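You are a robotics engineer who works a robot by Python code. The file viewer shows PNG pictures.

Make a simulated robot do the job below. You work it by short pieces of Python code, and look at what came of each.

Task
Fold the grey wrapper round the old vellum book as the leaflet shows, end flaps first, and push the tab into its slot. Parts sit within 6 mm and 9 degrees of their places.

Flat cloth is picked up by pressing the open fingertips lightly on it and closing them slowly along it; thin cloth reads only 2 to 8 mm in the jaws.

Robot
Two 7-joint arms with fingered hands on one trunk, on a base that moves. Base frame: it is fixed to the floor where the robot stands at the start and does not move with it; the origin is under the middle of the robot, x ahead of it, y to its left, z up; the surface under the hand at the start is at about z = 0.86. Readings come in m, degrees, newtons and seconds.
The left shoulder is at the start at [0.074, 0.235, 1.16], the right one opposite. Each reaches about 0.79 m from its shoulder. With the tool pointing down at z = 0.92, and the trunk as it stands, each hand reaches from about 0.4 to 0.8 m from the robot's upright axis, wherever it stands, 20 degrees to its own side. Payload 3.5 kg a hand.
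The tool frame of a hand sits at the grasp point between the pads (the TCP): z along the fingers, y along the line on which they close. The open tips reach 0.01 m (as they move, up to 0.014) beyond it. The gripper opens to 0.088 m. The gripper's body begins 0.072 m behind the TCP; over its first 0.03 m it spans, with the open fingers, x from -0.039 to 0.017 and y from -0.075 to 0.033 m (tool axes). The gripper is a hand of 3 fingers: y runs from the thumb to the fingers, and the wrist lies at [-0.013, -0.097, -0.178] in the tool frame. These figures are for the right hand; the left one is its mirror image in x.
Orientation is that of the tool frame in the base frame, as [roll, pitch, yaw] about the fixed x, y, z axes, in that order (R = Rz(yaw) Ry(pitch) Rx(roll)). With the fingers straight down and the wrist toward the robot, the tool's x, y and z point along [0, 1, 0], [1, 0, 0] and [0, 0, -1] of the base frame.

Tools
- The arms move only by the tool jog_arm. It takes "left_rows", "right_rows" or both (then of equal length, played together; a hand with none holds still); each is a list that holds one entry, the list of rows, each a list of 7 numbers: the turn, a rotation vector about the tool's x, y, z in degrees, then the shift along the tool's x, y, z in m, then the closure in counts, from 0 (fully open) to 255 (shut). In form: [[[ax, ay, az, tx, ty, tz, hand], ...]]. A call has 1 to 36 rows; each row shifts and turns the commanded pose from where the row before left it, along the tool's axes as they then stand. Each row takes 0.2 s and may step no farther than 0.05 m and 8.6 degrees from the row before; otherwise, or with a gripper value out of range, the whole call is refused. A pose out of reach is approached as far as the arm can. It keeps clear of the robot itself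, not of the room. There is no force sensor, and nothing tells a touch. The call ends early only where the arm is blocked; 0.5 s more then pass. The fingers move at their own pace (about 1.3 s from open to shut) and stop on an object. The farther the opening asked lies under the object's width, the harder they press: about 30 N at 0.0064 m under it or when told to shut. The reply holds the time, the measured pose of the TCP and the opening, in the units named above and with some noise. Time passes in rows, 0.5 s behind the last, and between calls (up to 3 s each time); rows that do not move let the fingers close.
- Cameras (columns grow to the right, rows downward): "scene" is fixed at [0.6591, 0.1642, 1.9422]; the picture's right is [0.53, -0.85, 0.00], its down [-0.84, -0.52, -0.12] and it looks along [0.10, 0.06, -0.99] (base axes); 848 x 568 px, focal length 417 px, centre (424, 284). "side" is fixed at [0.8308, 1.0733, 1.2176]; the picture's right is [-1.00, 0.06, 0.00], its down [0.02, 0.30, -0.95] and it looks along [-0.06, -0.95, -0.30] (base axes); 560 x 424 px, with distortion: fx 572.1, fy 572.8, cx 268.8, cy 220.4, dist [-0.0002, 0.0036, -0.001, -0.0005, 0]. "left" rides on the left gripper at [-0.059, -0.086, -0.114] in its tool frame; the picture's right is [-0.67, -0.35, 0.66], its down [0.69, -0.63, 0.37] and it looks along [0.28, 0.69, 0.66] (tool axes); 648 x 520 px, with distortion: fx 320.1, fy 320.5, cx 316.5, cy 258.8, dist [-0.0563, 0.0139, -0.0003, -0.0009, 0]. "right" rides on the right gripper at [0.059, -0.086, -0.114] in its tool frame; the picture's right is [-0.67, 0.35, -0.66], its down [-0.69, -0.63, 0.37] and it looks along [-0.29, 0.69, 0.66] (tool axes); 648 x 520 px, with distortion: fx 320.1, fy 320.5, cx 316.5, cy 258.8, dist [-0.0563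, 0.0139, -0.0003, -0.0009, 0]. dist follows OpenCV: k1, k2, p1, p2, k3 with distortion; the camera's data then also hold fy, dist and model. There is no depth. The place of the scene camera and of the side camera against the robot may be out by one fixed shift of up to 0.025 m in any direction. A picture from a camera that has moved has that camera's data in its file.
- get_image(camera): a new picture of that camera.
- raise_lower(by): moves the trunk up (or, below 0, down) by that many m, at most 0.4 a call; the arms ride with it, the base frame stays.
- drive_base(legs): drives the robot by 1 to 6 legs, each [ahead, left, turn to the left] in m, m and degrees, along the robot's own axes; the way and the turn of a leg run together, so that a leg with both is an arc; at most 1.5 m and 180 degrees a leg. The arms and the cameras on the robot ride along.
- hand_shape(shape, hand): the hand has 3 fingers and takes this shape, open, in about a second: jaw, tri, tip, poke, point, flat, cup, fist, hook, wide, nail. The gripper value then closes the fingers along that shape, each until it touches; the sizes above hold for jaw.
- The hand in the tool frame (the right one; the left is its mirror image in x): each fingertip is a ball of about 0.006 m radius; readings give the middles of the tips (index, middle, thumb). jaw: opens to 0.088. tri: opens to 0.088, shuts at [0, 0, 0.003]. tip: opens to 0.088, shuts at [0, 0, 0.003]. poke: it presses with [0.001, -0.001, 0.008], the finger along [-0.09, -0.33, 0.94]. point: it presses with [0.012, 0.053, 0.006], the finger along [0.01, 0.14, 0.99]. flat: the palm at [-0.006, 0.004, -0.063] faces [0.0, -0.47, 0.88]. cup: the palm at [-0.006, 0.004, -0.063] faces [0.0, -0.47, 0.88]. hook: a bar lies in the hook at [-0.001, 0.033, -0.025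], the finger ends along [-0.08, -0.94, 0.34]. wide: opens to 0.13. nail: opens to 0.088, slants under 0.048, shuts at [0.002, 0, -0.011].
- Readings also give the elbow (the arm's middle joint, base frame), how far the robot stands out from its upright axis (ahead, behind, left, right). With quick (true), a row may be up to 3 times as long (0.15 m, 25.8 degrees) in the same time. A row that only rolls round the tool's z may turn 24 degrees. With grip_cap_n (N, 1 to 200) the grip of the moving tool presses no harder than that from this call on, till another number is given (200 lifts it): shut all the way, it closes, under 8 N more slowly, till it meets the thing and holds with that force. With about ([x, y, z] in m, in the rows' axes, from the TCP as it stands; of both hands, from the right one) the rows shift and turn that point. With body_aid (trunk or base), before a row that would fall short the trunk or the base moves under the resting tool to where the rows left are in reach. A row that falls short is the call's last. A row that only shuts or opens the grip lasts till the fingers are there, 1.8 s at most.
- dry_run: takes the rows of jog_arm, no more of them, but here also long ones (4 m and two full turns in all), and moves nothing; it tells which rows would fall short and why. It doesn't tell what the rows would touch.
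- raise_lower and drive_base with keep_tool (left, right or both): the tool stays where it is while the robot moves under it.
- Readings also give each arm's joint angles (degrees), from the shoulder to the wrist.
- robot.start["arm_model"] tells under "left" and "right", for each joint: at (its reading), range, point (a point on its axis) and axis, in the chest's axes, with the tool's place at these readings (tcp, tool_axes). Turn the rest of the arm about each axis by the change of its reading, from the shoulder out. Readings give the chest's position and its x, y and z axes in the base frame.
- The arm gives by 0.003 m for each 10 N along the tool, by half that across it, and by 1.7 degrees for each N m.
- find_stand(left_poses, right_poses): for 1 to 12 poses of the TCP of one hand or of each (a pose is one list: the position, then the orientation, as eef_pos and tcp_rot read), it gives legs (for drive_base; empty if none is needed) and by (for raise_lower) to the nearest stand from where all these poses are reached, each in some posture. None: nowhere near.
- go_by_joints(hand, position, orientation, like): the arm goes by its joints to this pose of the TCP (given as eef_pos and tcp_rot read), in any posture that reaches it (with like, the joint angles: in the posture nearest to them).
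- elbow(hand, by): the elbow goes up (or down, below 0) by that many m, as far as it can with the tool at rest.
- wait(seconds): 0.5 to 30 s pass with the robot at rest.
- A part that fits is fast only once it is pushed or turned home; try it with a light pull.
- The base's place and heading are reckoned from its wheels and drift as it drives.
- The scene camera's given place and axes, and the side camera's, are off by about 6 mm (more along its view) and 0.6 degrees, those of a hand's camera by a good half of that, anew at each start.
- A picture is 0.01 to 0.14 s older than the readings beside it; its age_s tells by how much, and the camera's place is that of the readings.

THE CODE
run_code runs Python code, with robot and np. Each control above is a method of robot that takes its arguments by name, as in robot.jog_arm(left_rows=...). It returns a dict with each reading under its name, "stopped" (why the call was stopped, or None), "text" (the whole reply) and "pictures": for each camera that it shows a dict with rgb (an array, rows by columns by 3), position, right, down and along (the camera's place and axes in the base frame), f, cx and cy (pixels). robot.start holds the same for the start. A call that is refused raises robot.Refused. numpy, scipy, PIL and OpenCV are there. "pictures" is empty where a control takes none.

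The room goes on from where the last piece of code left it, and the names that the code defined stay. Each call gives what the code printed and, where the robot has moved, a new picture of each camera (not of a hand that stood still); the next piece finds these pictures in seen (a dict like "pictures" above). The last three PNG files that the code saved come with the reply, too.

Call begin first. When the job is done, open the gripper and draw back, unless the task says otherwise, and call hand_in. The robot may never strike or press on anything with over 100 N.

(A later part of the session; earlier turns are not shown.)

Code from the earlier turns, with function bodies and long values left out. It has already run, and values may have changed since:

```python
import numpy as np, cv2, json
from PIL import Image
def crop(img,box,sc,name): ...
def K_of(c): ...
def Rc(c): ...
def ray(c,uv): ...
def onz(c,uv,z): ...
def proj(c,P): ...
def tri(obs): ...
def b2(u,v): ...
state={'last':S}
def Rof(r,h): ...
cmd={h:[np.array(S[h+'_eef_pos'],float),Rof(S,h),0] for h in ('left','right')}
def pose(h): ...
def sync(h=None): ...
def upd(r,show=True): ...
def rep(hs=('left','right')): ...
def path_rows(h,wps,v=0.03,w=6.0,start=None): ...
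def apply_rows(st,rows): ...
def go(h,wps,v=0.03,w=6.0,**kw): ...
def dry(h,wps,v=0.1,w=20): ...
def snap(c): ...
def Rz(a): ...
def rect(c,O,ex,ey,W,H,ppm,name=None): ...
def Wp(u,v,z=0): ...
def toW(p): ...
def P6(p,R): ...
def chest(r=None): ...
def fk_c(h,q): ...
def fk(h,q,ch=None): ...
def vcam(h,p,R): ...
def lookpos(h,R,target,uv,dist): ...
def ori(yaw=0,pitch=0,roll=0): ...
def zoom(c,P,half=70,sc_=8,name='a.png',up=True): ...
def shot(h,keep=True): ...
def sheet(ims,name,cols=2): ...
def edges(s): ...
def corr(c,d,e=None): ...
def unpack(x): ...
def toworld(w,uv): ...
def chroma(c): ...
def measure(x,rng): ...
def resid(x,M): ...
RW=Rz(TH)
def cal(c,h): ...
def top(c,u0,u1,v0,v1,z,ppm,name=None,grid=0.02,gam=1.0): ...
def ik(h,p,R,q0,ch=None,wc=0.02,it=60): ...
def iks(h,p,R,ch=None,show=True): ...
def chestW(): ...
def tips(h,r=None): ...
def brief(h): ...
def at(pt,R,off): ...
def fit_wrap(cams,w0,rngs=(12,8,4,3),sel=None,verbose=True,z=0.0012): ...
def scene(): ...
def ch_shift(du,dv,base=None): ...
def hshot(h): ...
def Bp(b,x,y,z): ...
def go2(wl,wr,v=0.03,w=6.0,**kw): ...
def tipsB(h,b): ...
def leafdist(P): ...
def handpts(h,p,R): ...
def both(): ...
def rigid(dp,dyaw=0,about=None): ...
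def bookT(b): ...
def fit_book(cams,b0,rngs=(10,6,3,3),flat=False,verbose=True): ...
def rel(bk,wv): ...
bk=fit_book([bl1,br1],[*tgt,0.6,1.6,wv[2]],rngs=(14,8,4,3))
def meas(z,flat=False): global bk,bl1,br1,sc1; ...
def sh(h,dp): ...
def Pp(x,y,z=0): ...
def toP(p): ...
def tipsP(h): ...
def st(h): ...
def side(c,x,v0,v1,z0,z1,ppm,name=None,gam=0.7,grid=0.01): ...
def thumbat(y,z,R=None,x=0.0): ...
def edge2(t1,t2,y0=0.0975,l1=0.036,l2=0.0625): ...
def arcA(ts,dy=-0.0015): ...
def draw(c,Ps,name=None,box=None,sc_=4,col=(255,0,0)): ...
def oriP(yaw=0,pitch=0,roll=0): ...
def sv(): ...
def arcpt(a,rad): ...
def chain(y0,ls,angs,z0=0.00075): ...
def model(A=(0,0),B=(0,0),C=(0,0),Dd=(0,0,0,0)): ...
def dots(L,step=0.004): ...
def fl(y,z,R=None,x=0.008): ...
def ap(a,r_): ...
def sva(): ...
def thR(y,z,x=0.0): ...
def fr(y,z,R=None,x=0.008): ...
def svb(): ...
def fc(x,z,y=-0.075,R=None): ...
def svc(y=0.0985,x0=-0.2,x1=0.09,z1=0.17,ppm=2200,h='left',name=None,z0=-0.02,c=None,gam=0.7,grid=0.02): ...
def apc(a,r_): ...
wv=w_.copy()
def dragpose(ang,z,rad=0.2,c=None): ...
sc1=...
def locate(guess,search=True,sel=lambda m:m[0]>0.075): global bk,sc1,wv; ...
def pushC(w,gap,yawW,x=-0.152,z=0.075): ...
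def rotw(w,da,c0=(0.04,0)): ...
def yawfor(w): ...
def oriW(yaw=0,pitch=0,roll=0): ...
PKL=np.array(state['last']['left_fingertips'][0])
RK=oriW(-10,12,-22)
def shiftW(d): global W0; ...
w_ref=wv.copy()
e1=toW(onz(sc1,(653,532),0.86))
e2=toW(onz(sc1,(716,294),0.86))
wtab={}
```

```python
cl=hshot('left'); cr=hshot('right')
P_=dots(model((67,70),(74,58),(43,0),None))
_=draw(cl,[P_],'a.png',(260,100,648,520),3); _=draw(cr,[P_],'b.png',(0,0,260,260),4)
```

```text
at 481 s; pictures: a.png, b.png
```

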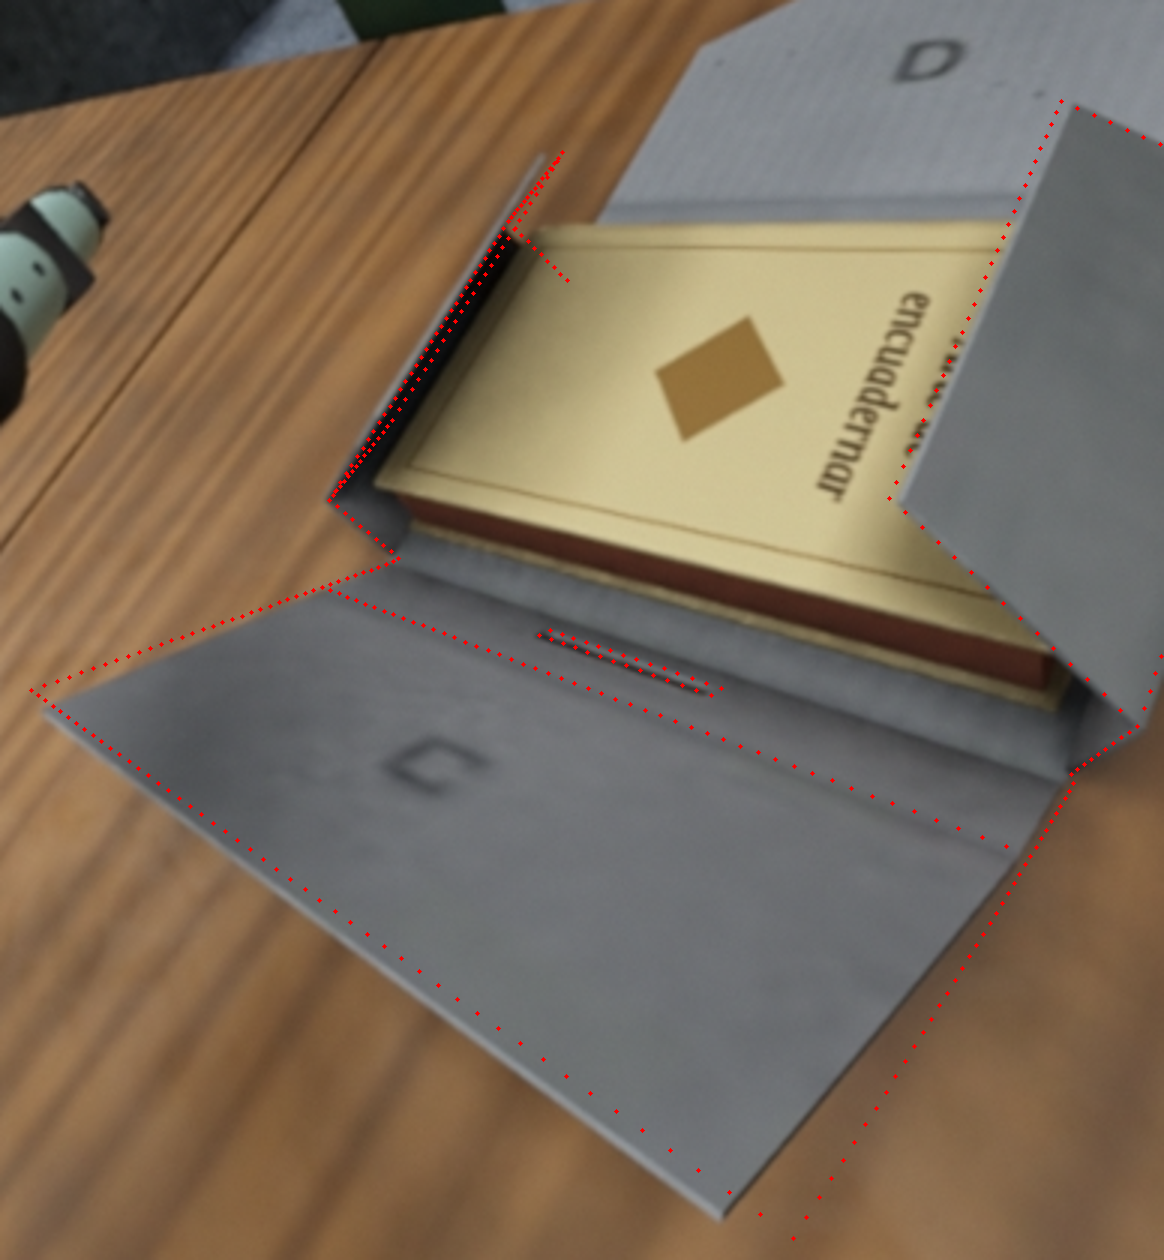

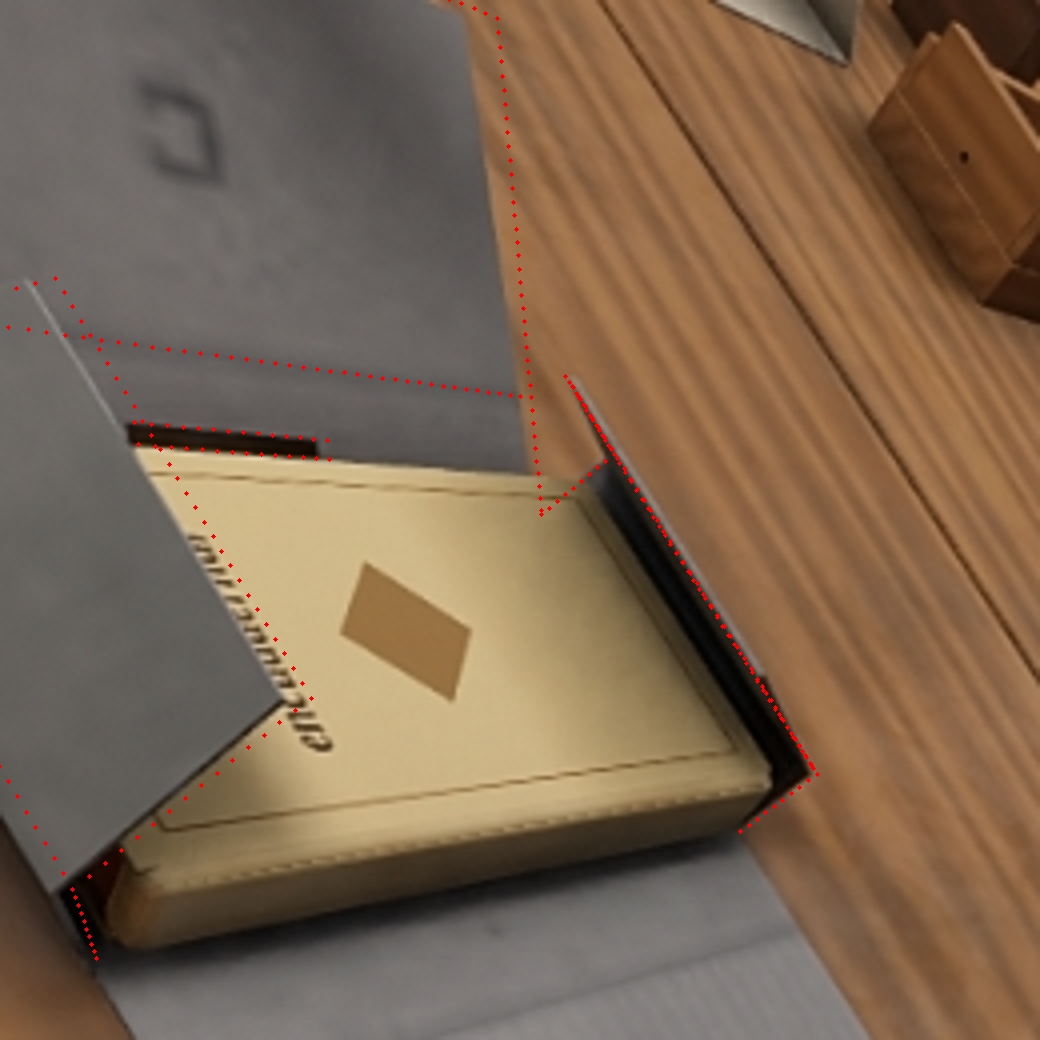

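```python
def wmid(g):
    ks=sorted(wtab); M_=np.array([(wtab[k][0]*0.5+wtab[k][1]*0.5+wtab[k][2])/2 for k in ks]); return np.array([np.interp(g,ks,M_[:,i]) for i in range(3)])
def hw(y,z,g,pit=0,x=0.041): R=oriW(0,pit,20); return (at(Pp(x,y,z),R,wmid(g)),R,g)
ML=np.array([0.009,0.0885,-0.015]); RLs=oriW(-78,4)
def lc(x,z,y=0.008,R=None): R=R or RLs; return (at(Pp(x,y,z),R,ML),R)
wl=[lc(-0.22,0.16),lc(-0.215,0.06),lc(-0.165,0.052)]; wr=[hw(0.012,0.16,0,-8,0.1),hw(0.013,0.125,0,-8),hw(0.013,0.098,0,-8)]
print(dry('left',wl+[lc(-0.08,0.1),lc(-0.01,0.045)])); print(dry('right',wr+[hw(0,0.04,100)]))
go2(wl,wr,v=0.025); print(tipsP('left')); print(tipsP('right')); rep(); print(toW(state['last']['left_elbow']),toW(state['last']['right_elbow']))
```

```text
every row is in reach
left fingertips at the last pose, as now bent (base frame): [[0.761, -0.212, 0.906], [0.781, -0.213, 0.903], [0.725, -0.193, 0.927]]
every row is in reach
right fingertips at the last pose, as now bent (base frame): [[0.852, -0.25, 0.917], [0.856, -0.262, 0.911], [0.716, -0.286, 0.916]]
[[-172.   -11.    51.9]
 [-165.8    9.6   50.6]
 [-198.7  -42.2   72.9]]
[[ 33.   83.   90.3]
 [ 45.3  84.1  84.6]
 [ 45.6 -56.4 107.9]]
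left p [0.7023 0.0129 0.8901] rot [175.9, -0.2, 25.1] open 0.0002 err mm [ 0.8  0.1 -0.8] deg 0.56 q [62.5, 70.0, -60.3, 77.9, 144.5, -71.1, -51.0] elb [0.3817, 0.1306, 1.1169]
right p [ 0.7942 -0.2591  0.9465] rot [-171.9, -20.3, 102.7] open 0.1293 err mm [ 0.8 -1.2 -0.3] deg 0.35 q [84.1, 38.7, -68.5, 89.8, 82.1, -73.3, 98.1] elb [0.6597, -0.6274, 1.1247]
t 485.5 base [0.2432, -0.3912, 12.3] chest [0.2526, -0.3856, 1.1488] [0.9667, 0.2125, -0.1429]
[-0.4217  0.2968  0.2569] [-0.3141 -0.5034  0.2647]
at 485 s; pictures: scene, right, left, side
```

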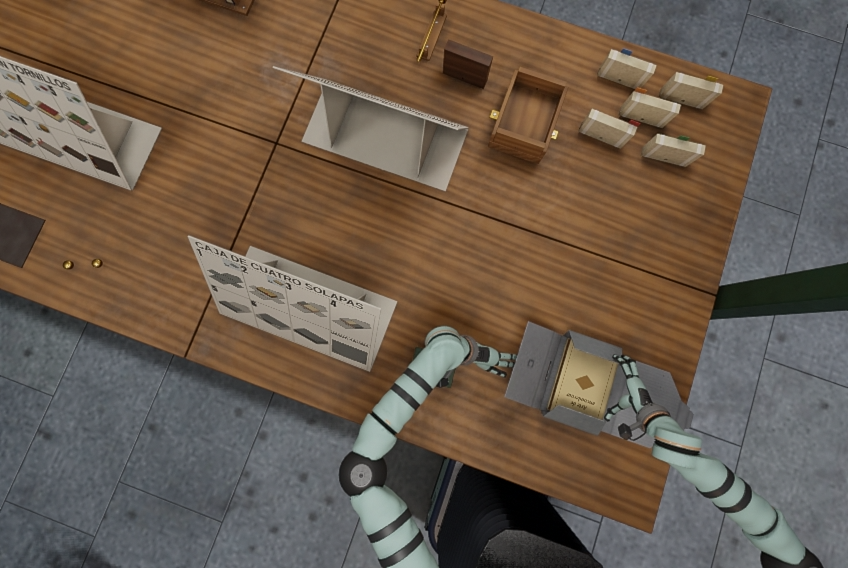

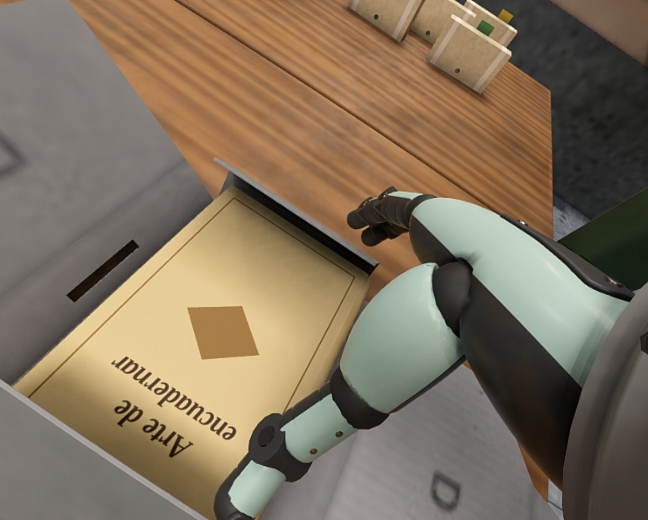

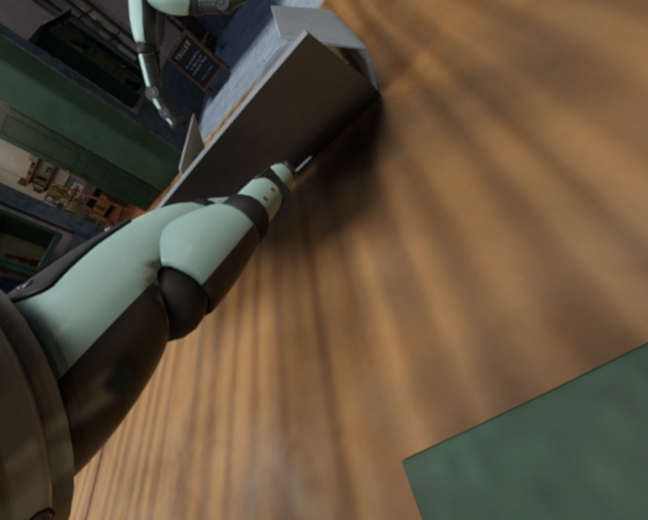

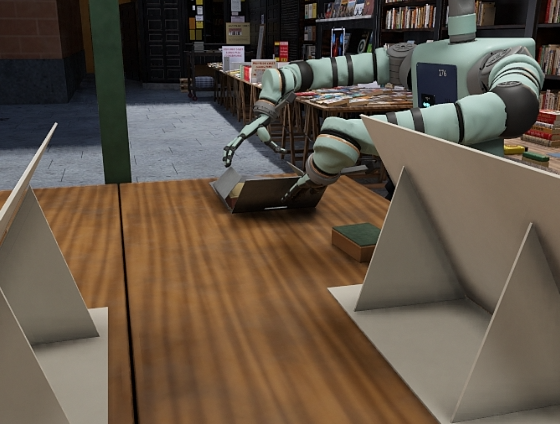

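```python
go('right',[hw(0.011,0.090,0,-8),hw(-0.008,0.080,0,-8)],v=0.005); ims=[hshot('right')['rgb']]; print(tipsP('right'))
go('right',[hw(-0.004,0.068,15,-4)+(4,),hw(-0.001,0.058,45,-1)+(4,)],grip_cap_n=10); ims.append(hshot('right')['rgb']); print(tipsP('right'))
go('right',[hw(0,0.050,72,0)+(4,),hw(0,0.044,92,0)+(4,),hw(0,0.041,100,0)+(3,)]); ims.append(hshot('right')['rgb']); print(tipsP('right')); st('right')
sheet(ims,'a.png')
```

```text
[[ 33.   62.4  73.2]
 [ 45.3  63.4  67.5]
 [ 45.2 -77.1  90.6]]
[[ 35.6  57.6  59.5]
 [ 49.4  61.7  56.2]
 [ 41.3 -60.7  59.9]]
[[ 36.6  43.4  45.1]
 [ 49.   50.7  43.5]
 [ 41.1 -37.6  44.3]]
r cmdP [41.   1.3 44.7] err [ 1.1 -2.2  3.9] rot [ 0.2 -0.7  0.3] idx [36.6 43.4 45.1] thumb [ 41.1 -37.6  44.3] tool [ 4.6 40.9  5.9] [  0.8 -40.1   4.4]
at 492 s; pictures: scene, right, side, a.png
```

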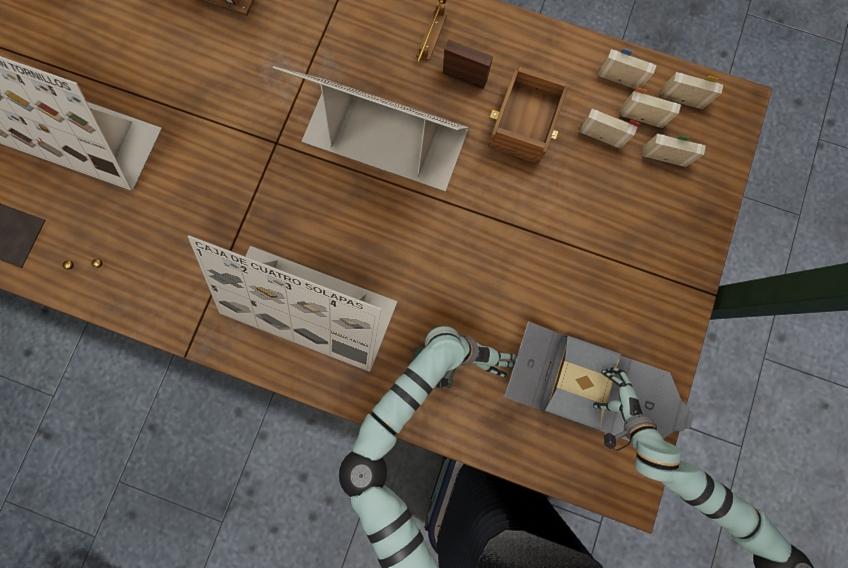

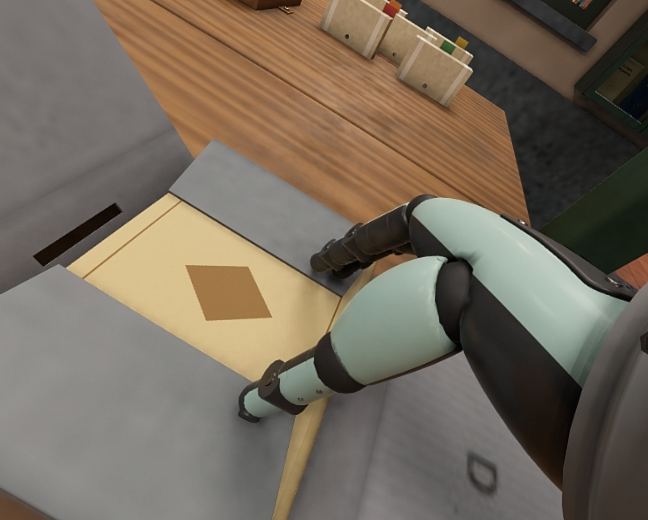

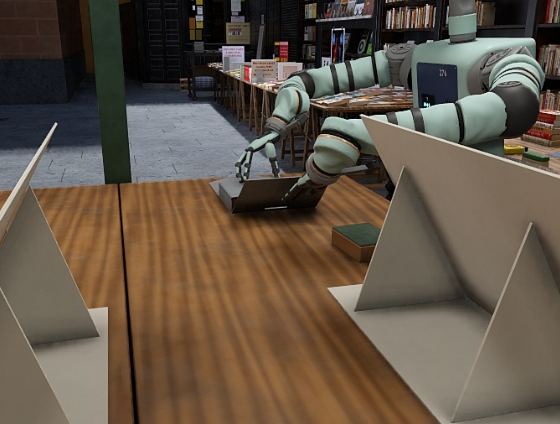

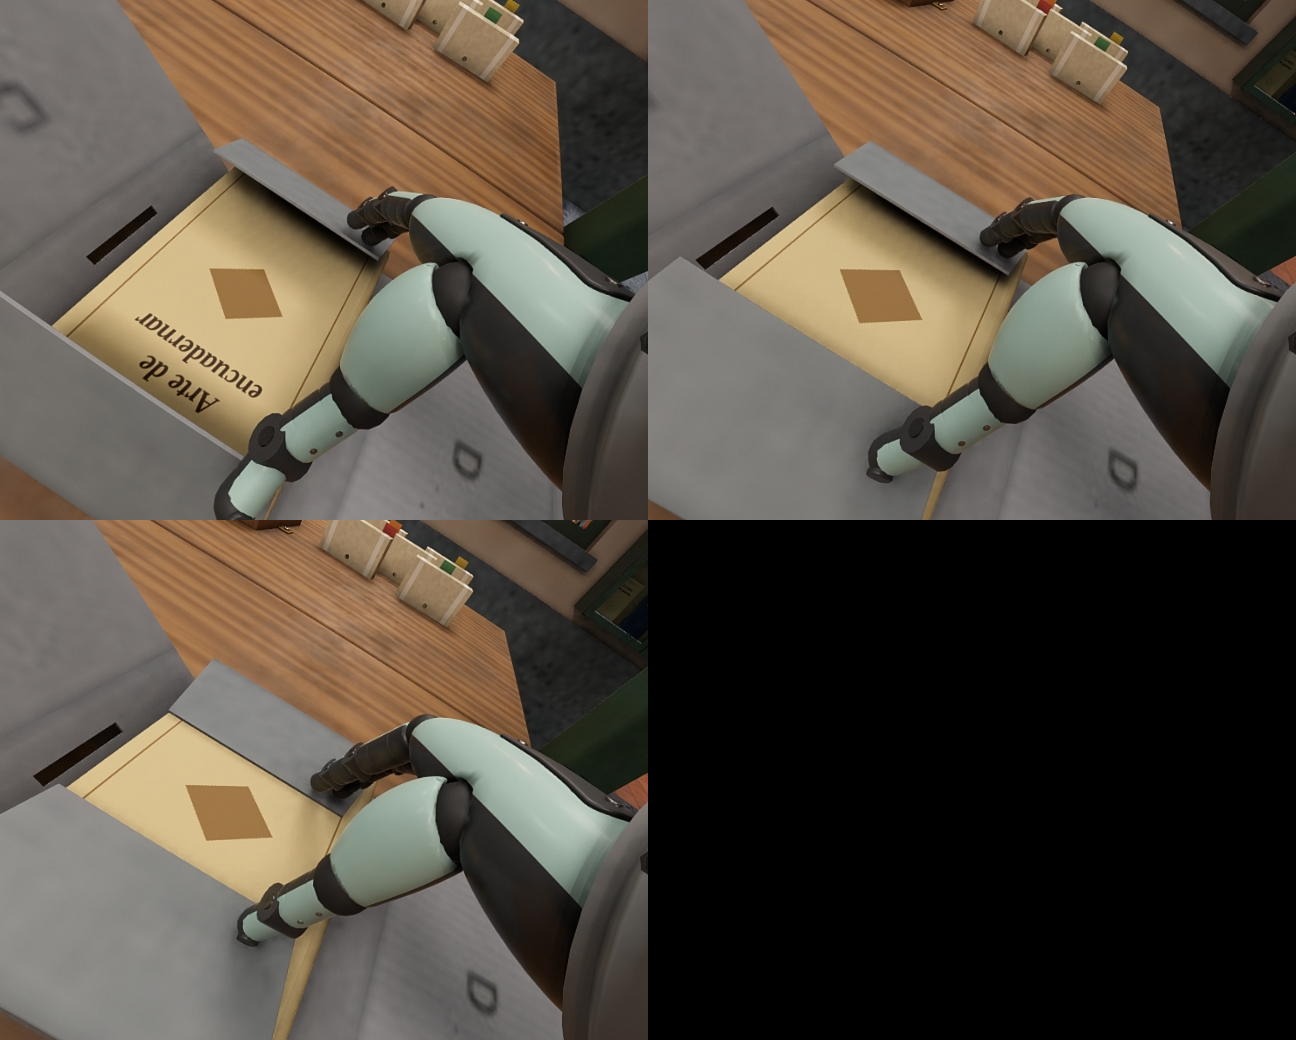

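```python
def topP(c,x0,x1,y0,y1,z,ppm,name=None,grid=0.01,gam=0.8):
    """P frame, seen as the robot sees it now: x to the right, y up"""
    Rp=RW*Rz(wv[2]); im=rect(c,Pp(x0,y1,z),Rp.apply([1,0,0]),Rp.apply([0,-1,0]),x1-x0,y1-y0,ppm)
    im=np.ascontiguousarray((255*(im/255.)**gam).astype(np.uint8))
    for y in np.arange(np.ceil(y0/grid),y1/grid)*grid:
        yy=int(round((y1-y)*ppm)); cv2.line(im,(0,yy),(12,yy),(0,0,255),1); cv2.putText(im,'%d'%round(y*1000),(14,yy+4),0,0.4,(0,0,255),1)
    for x in np.arange(np.ceil(x0/grid),x1/grid)*grid:
        xx=int(round((x-x0)*ppm)); cv2.line(im,(xx,0),(xx,12),(0,0,255),1); cv2.putText(im,'%d'%round(x*1000),(xx-12,24),0,0.4,(0,0,255),1)
    if name: Image.fromarray(im).save(name)
    return im
sc1=scene(); w_=fit_wrap([sc1],wv,rngs=(4,3,3),sel=lambda m:m[0]>0.075)
sheet([topP(c,-0.09,0.09,-0.11,0.11,0.037,3600) for c in (hshot('right'),sc1)],'a.png')
def svf(h='right',y=0.0,x0=-0.19,x1=0.07,z0=-0.02,z1=0.17,ppm=2400,name=None,c=None,gam=0.7,grid=0.02):
    """plane y=const in P seen from the robot: x to the right"""
    c=c or hshot(h); Rp=RW*Rz(wv[2]); im=rect(c,Pp(x0,y,z1),Rp.apply([1,0,0]),[0,0,-1],x1-x0,z1-z0,ppm)
    im=np.ascontiguousarray((255*(im/255.)**gam).astype(np.uint8))
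    for z in np.arange(np.ceil(z0/grid),z1/grid)*grid:
        yy=int(round((z1-z)*ppm)); cv2.line(im,(0,yy),(12,yy),(0,0,255),1); cv2.putText(im,'%d'%round(z*1000),(14,yy+4),0,0.4,(0,0,255),1)
    for v in np.arange(np.ceil(x0/grid),x1/grid)*grid:
        xx=int(round((v-x0)*ppm)); cv2.line(im,(xx,0),(xx,12),(0,0,255),1); cv2.putText(im,'%d'%round(v*1000),(xx-12,24),0,0.4,(0,0,255),1)
    if name: Image.fromarray(im).save(name)
    return im
go('left',[lc(*apc(a,r_))+(None,1) for a,r_ in ((33,0.102),(38,0.10),(44,0.098),(50,0.096),(56,0.094),(62,0.092),(68,0.090),(74,0.088),(80,0.087),(86,0.087),(92,0.087))]); ims=[hshot('left')['rgb'],hshot('right')['rgb']]
go('left',[lc(x,z)+(None,1) for x,z in ((-0.062,0.087),(-0.055,0.086),(-0.048,0.084),(-0.042,0.081))]); ims+=[hshot('left')['rgb'],hshot('right')['rgb']]; print(tipsP('left'))
sheet(ims,'b.png')
```

```text
wrap [-115.4 -135.7  -89.9] [50] rms 0.24
[[-48.9  -9.1  81.8]
 [-41.6  11.7  82.6]
 [-75.7 -40.5 102.9]]
at 497 s; pictures: scene, left, side, a.png, b.png
```

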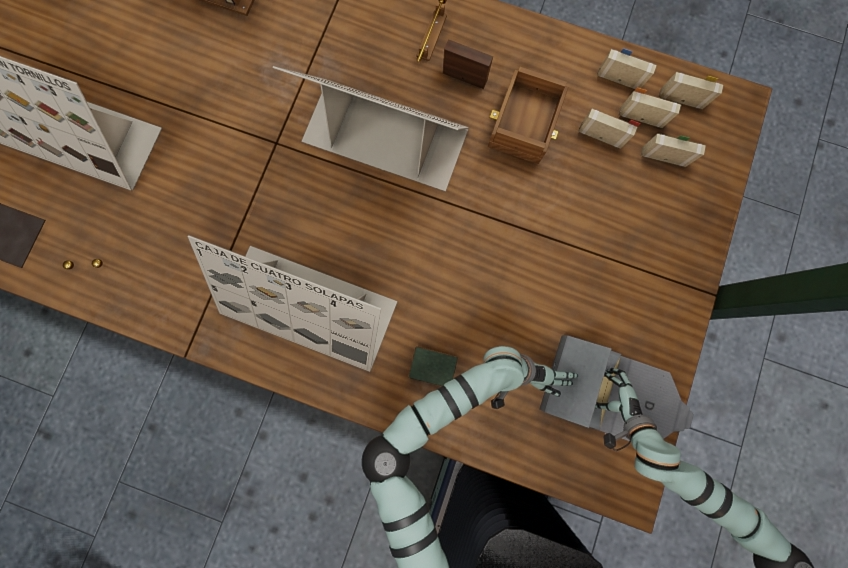

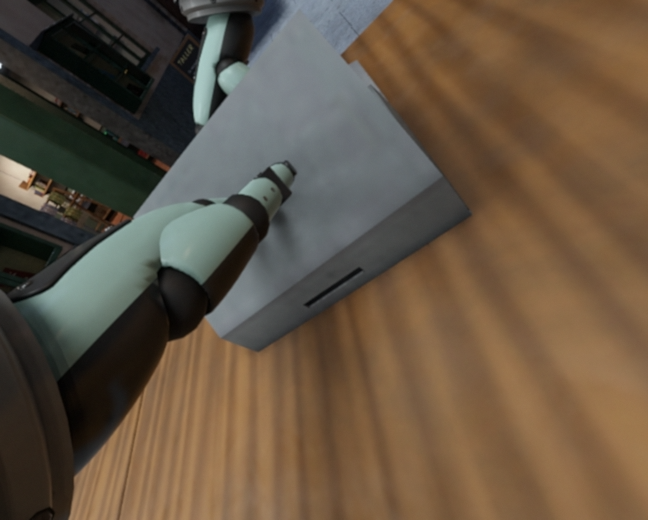

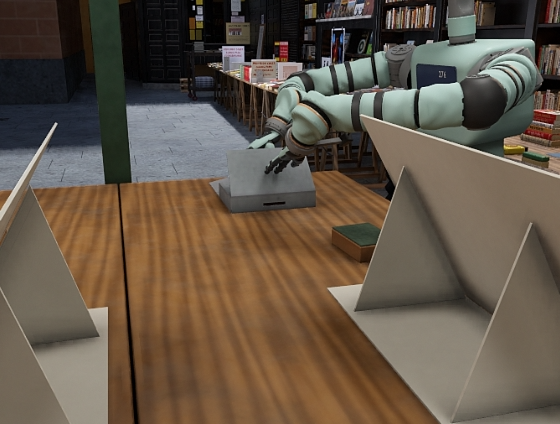

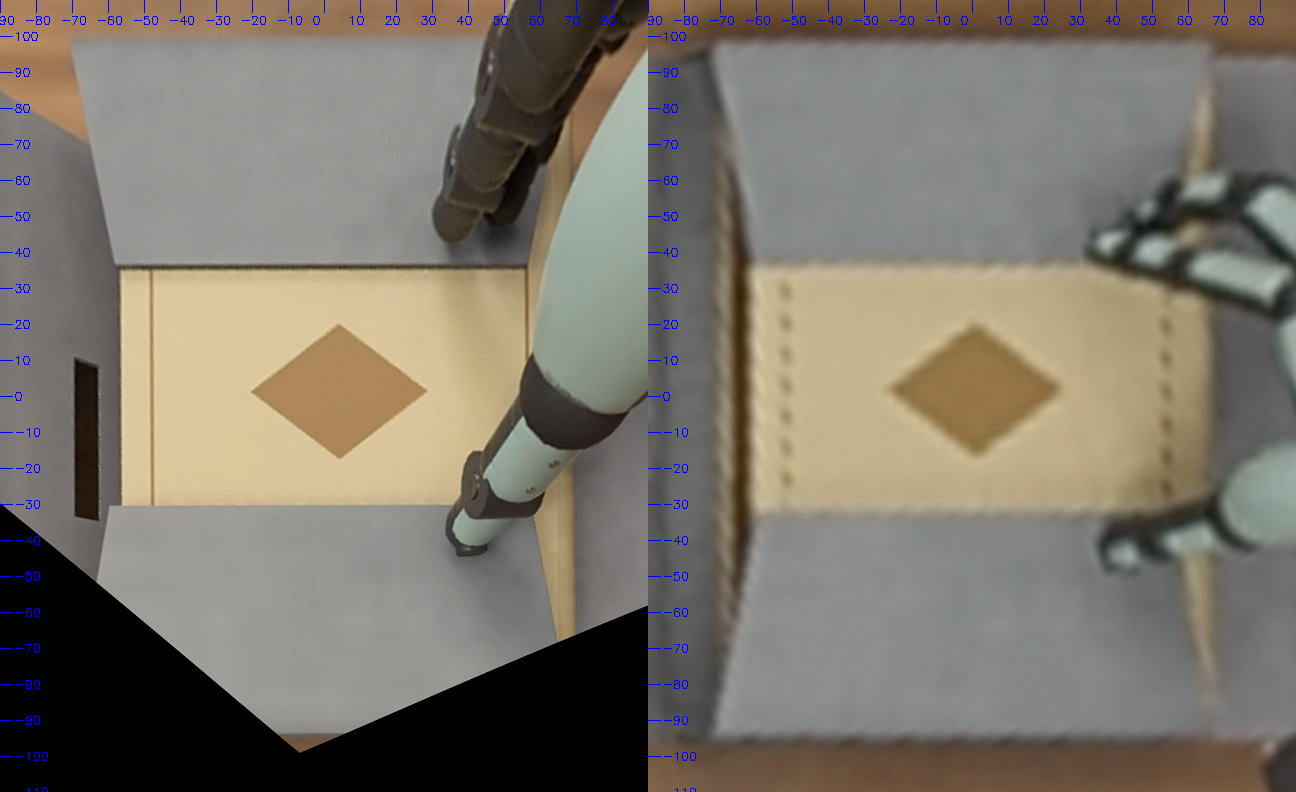

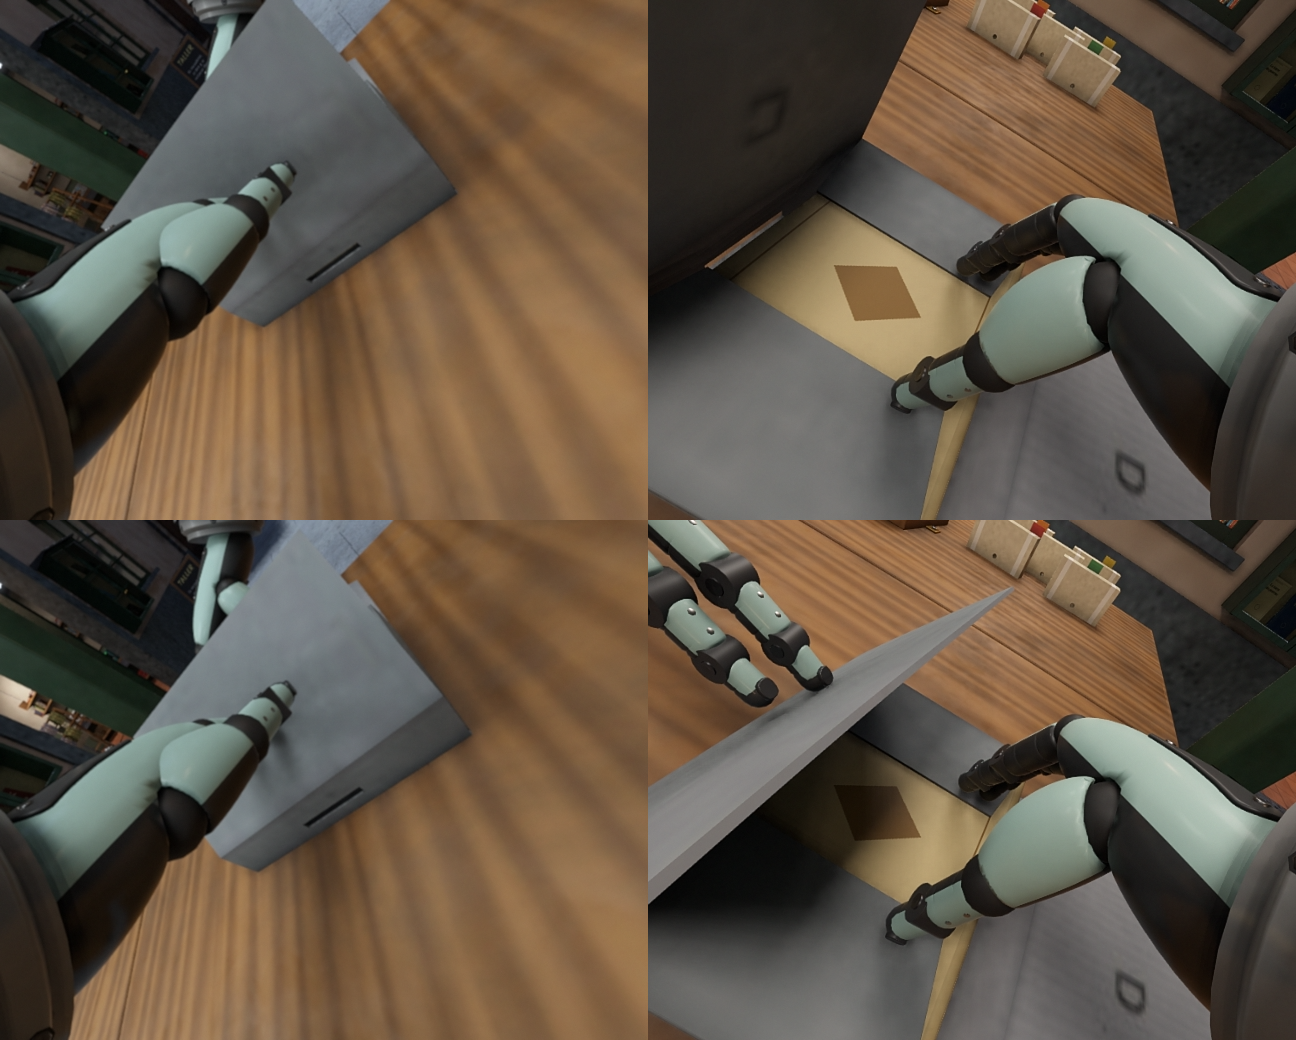

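```python
import inspect
import dis
c=scene()
zoom(c,Pp(0.0,0,0.03),half=110,sc_=5,name='a.png')
cl=hshot('left'); cr=hshot('right')
from PIL import Image
Image.fromarray(cl['rgb']).save('b.png'); Image.fromarray(cr['rgb']).save('c.png')
print(tipsP('left'),tipsP('right'))
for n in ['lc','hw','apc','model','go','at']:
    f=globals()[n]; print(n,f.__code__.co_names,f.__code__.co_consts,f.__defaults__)
```

```text
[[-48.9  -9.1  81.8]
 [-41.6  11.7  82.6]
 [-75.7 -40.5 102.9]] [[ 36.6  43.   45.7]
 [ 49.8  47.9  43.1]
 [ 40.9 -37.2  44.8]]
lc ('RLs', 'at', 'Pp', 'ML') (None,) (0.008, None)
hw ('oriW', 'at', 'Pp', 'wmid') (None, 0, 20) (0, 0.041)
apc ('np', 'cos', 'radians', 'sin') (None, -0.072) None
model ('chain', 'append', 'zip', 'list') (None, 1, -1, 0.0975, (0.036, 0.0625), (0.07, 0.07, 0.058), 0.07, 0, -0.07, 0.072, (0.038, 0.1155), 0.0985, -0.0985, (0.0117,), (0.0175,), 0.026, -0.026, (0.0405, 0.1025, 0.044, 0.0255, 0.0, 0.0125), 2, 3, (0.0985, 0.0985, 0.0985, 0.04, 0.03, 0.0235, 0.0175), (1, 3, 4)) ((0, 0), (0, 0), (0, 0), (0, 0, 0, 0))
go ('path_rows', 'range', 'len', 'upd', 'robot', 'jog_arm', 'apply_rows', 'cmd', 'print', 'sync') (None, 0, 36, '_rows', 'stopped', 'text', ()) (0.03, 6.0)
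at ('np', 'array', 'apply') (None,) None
at 497 s; pictures: a.png, b.png, c.png
```

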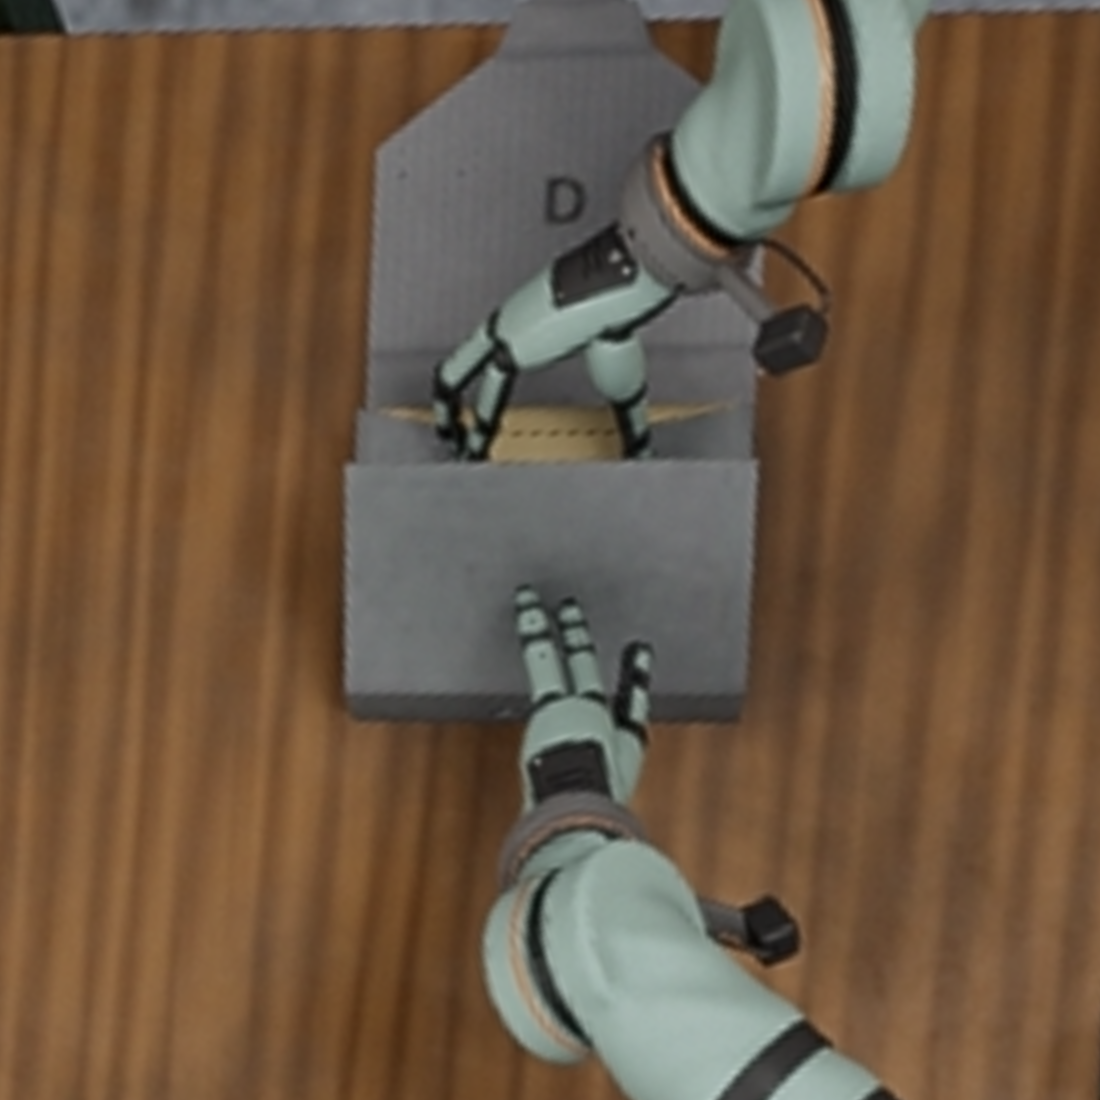

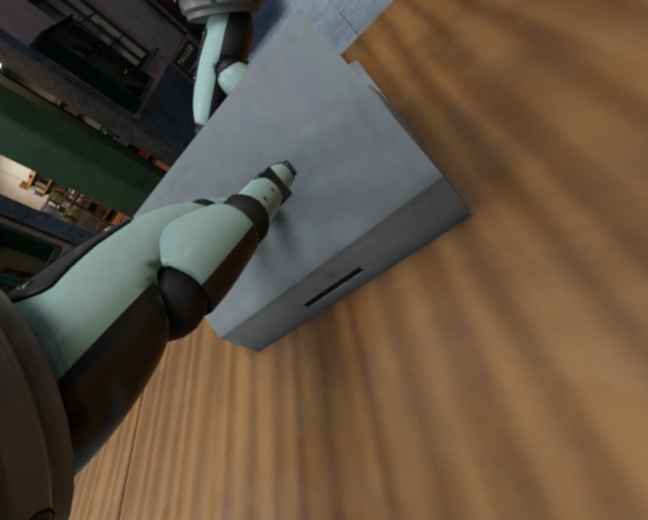

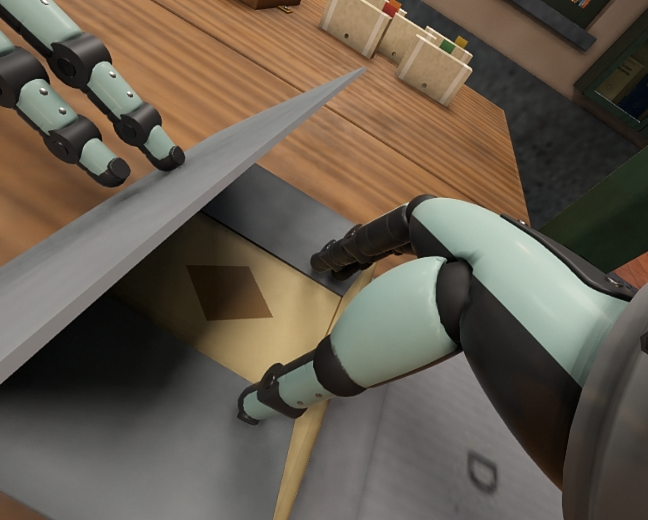

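```python
ims=[]
for Cang in [(90,45),(90,55)]:
    L=model((90,90),(90,90),Cang,(0,0,0,0))
    ims.append(draw(cr,[dots(L)],None,None,1))
    ims.append(draw(cl,[dots(L)],None,None,1))
sheet(ims,'a.png')
```

```text
at 497 s; pictures: a.png
```

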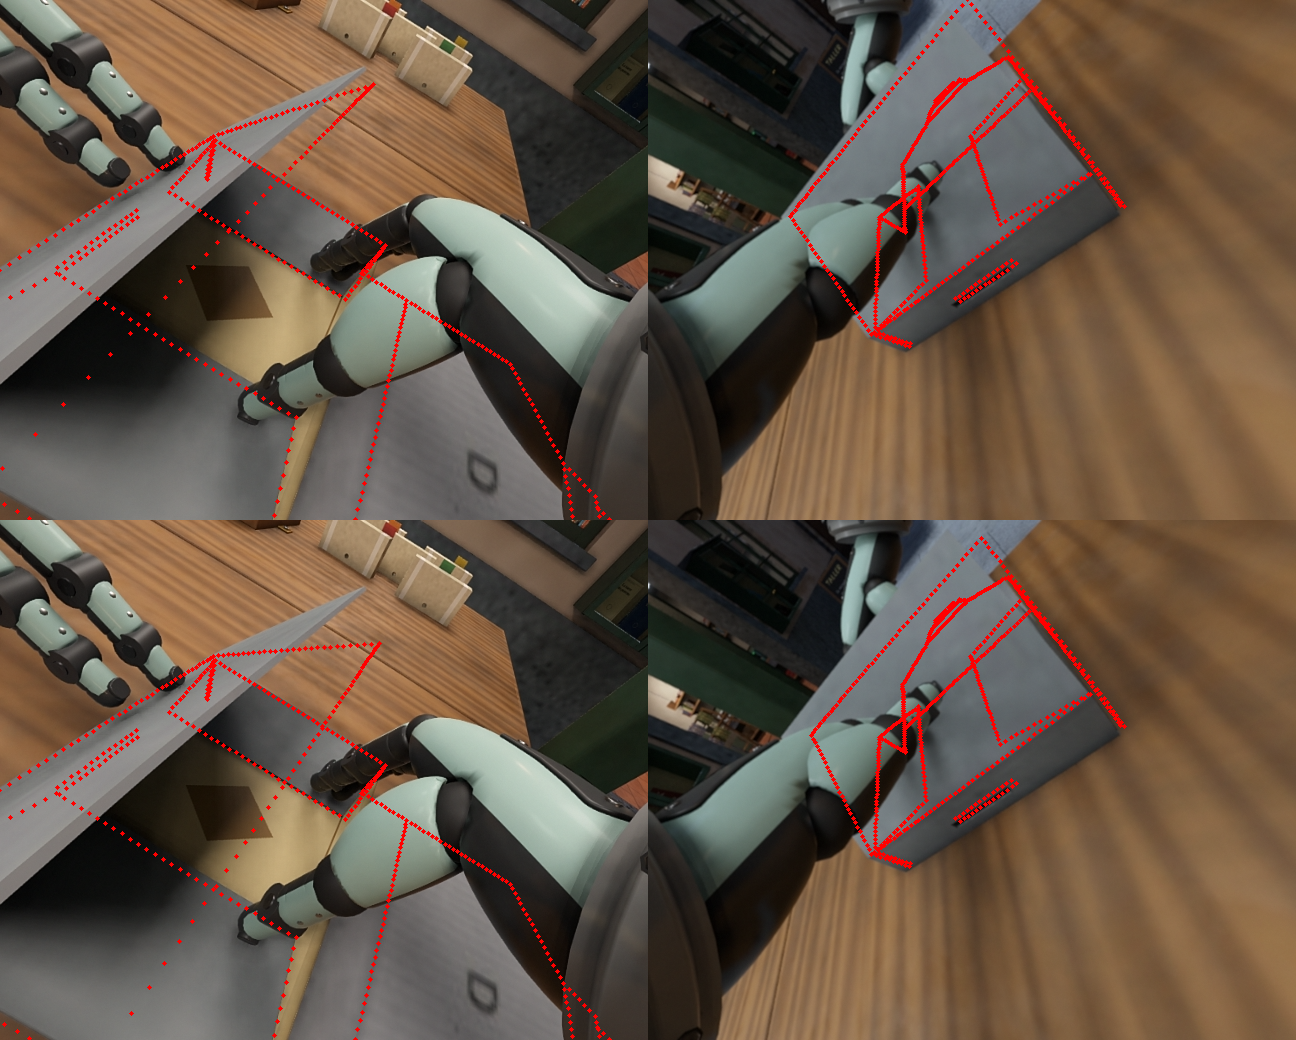

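```python
print(lc(-0.02,0.074))
go('left',[(lc(-0.030,0.079)[0],RLs,0,4),(lc(-0.018,0.074)[0],RLs,0,4)] if isinstance(lc(0,0),tuple) else None)
print(tipsP('left'),tipsP('right'))
cl=hshot('left'); cr=hshot('right')
ims=[]
L=model((90,90),(90,90),(90,62),(0,0,0,0))
ims.append(draw(cr,[dots(L)],None,None,1)); ims.append(draw(cl,[dots(L)],None,None,1))
sheet(ims,'a.png')
```

```text
(array([ 0.7331, -0.1288,  0.9129]), Rotation.from_matrix(array([[ 0.9093,  0.4151,  0.029 ],
                            [ 0.4161, -0.9071, -0.0634],
                            [ 0.    ,  0.0698, -0.9976]])))
[[-24.1  -8.6  76. ]
 [-15.5  12.1  77.5]
 [-50.4 -40.2  96.6]] [[ 36.9  41.7  45.7]
 [ 51.1  47.7  44.3]
 [ 41.3 -33.1  44.1]]
at 499 s; pictures: scene, right, left, side, a.png
```

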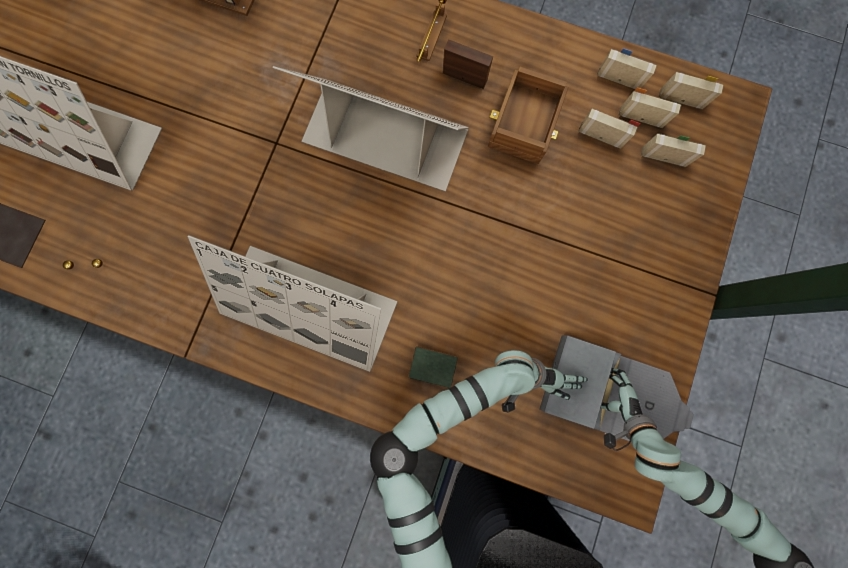

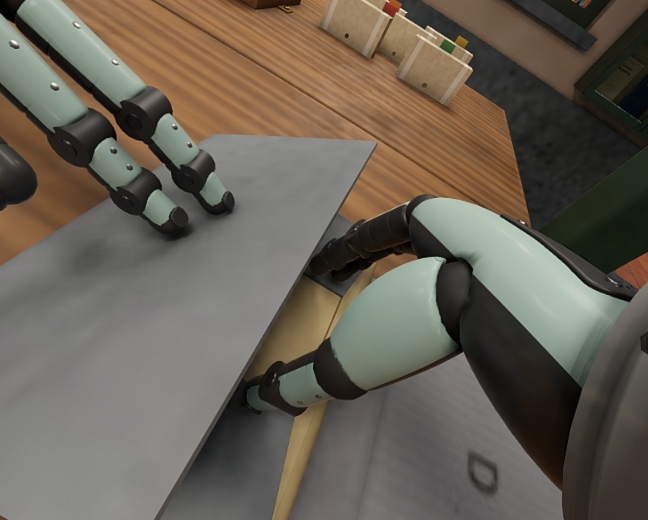

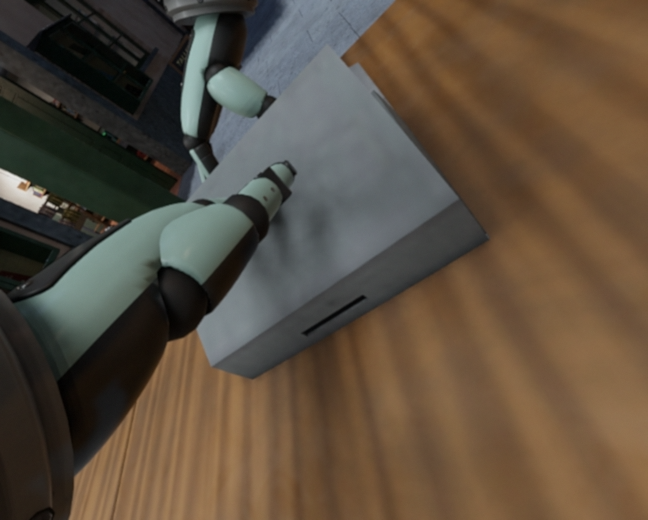

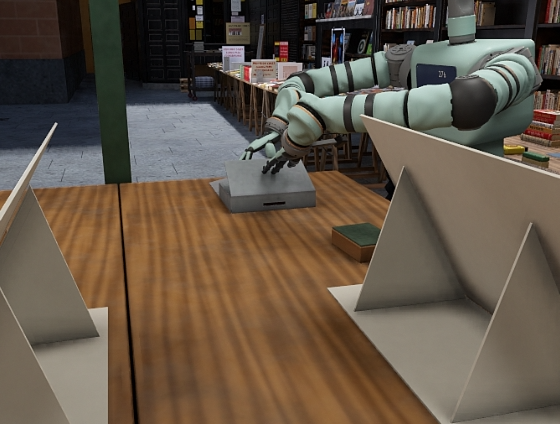

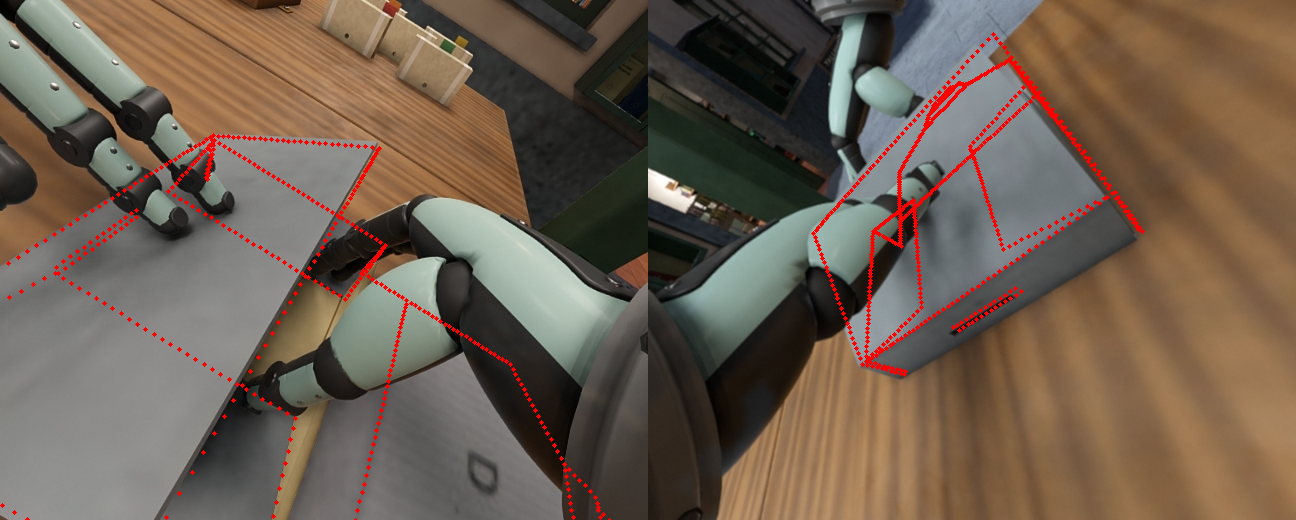

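```python
go('left',[(*lc(-0.016,0.0665),0,3)])
go('right',[(*hw(0,0.049,100,0,0.046),100,2),(*hw(0,0.058,100,0,0.075),100,4),(*hw(0,0.11,100,0,0.13),100,6)])
cl=hshot('left'); cr=hshot('right')
ims=[Image.fromarray(cr['rgb'])]
go('left',[(*lc(-0.014,0.052),0,4),(*lc(-0.012,0.045),0,3)])
print(tipsP('left'),tipsP('right'))
cl=hshot('left'); cr=hshot('right')
L=model((90,90),(90,90),(90,90),(0,0,0,0))
ims.append(Image.fromarray(cr['rgb']))
ims.append(draw(cr,[dots(L)],None,None,1)); ims.append(draw(cl,[dots(L)],None,None,1))
sheet(ims,'a.png')
```

```text
[[-13.8  -8.9  51.4]
 [ -8.8  10.7  48.9]
 [-43.1 -40.9  67.7]] [[118.2  47.6 120.8]
 [132.   46.6 116.1]
 [123.8 -44.3 121.5]]
Traceback (most recent call last):
  File "code89", line 11, in <module>
    sheet(ims,'a.png')
    ~~~~~^^^^^^^^^^^^^
  File "code13", line 10, in sheet
    H=max(i.shape[0] for i in ims);Wd=max(i.shape[1] for i in ims); rows=(len(ims)+cols-1)//cols
  File "code13", line 10, in <genexpr>
    H=max(i.shape[0] for i in ims);Wd=max(i.shape[1] for i in ims); rows=(len(ims)+cols-1)//cols
          ^^^^^^^
AttributeError: 'Image' object has no attribute 'shape'. Did you mean: 'save'?
at 567 s; pictures: scene, right, left, side
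```

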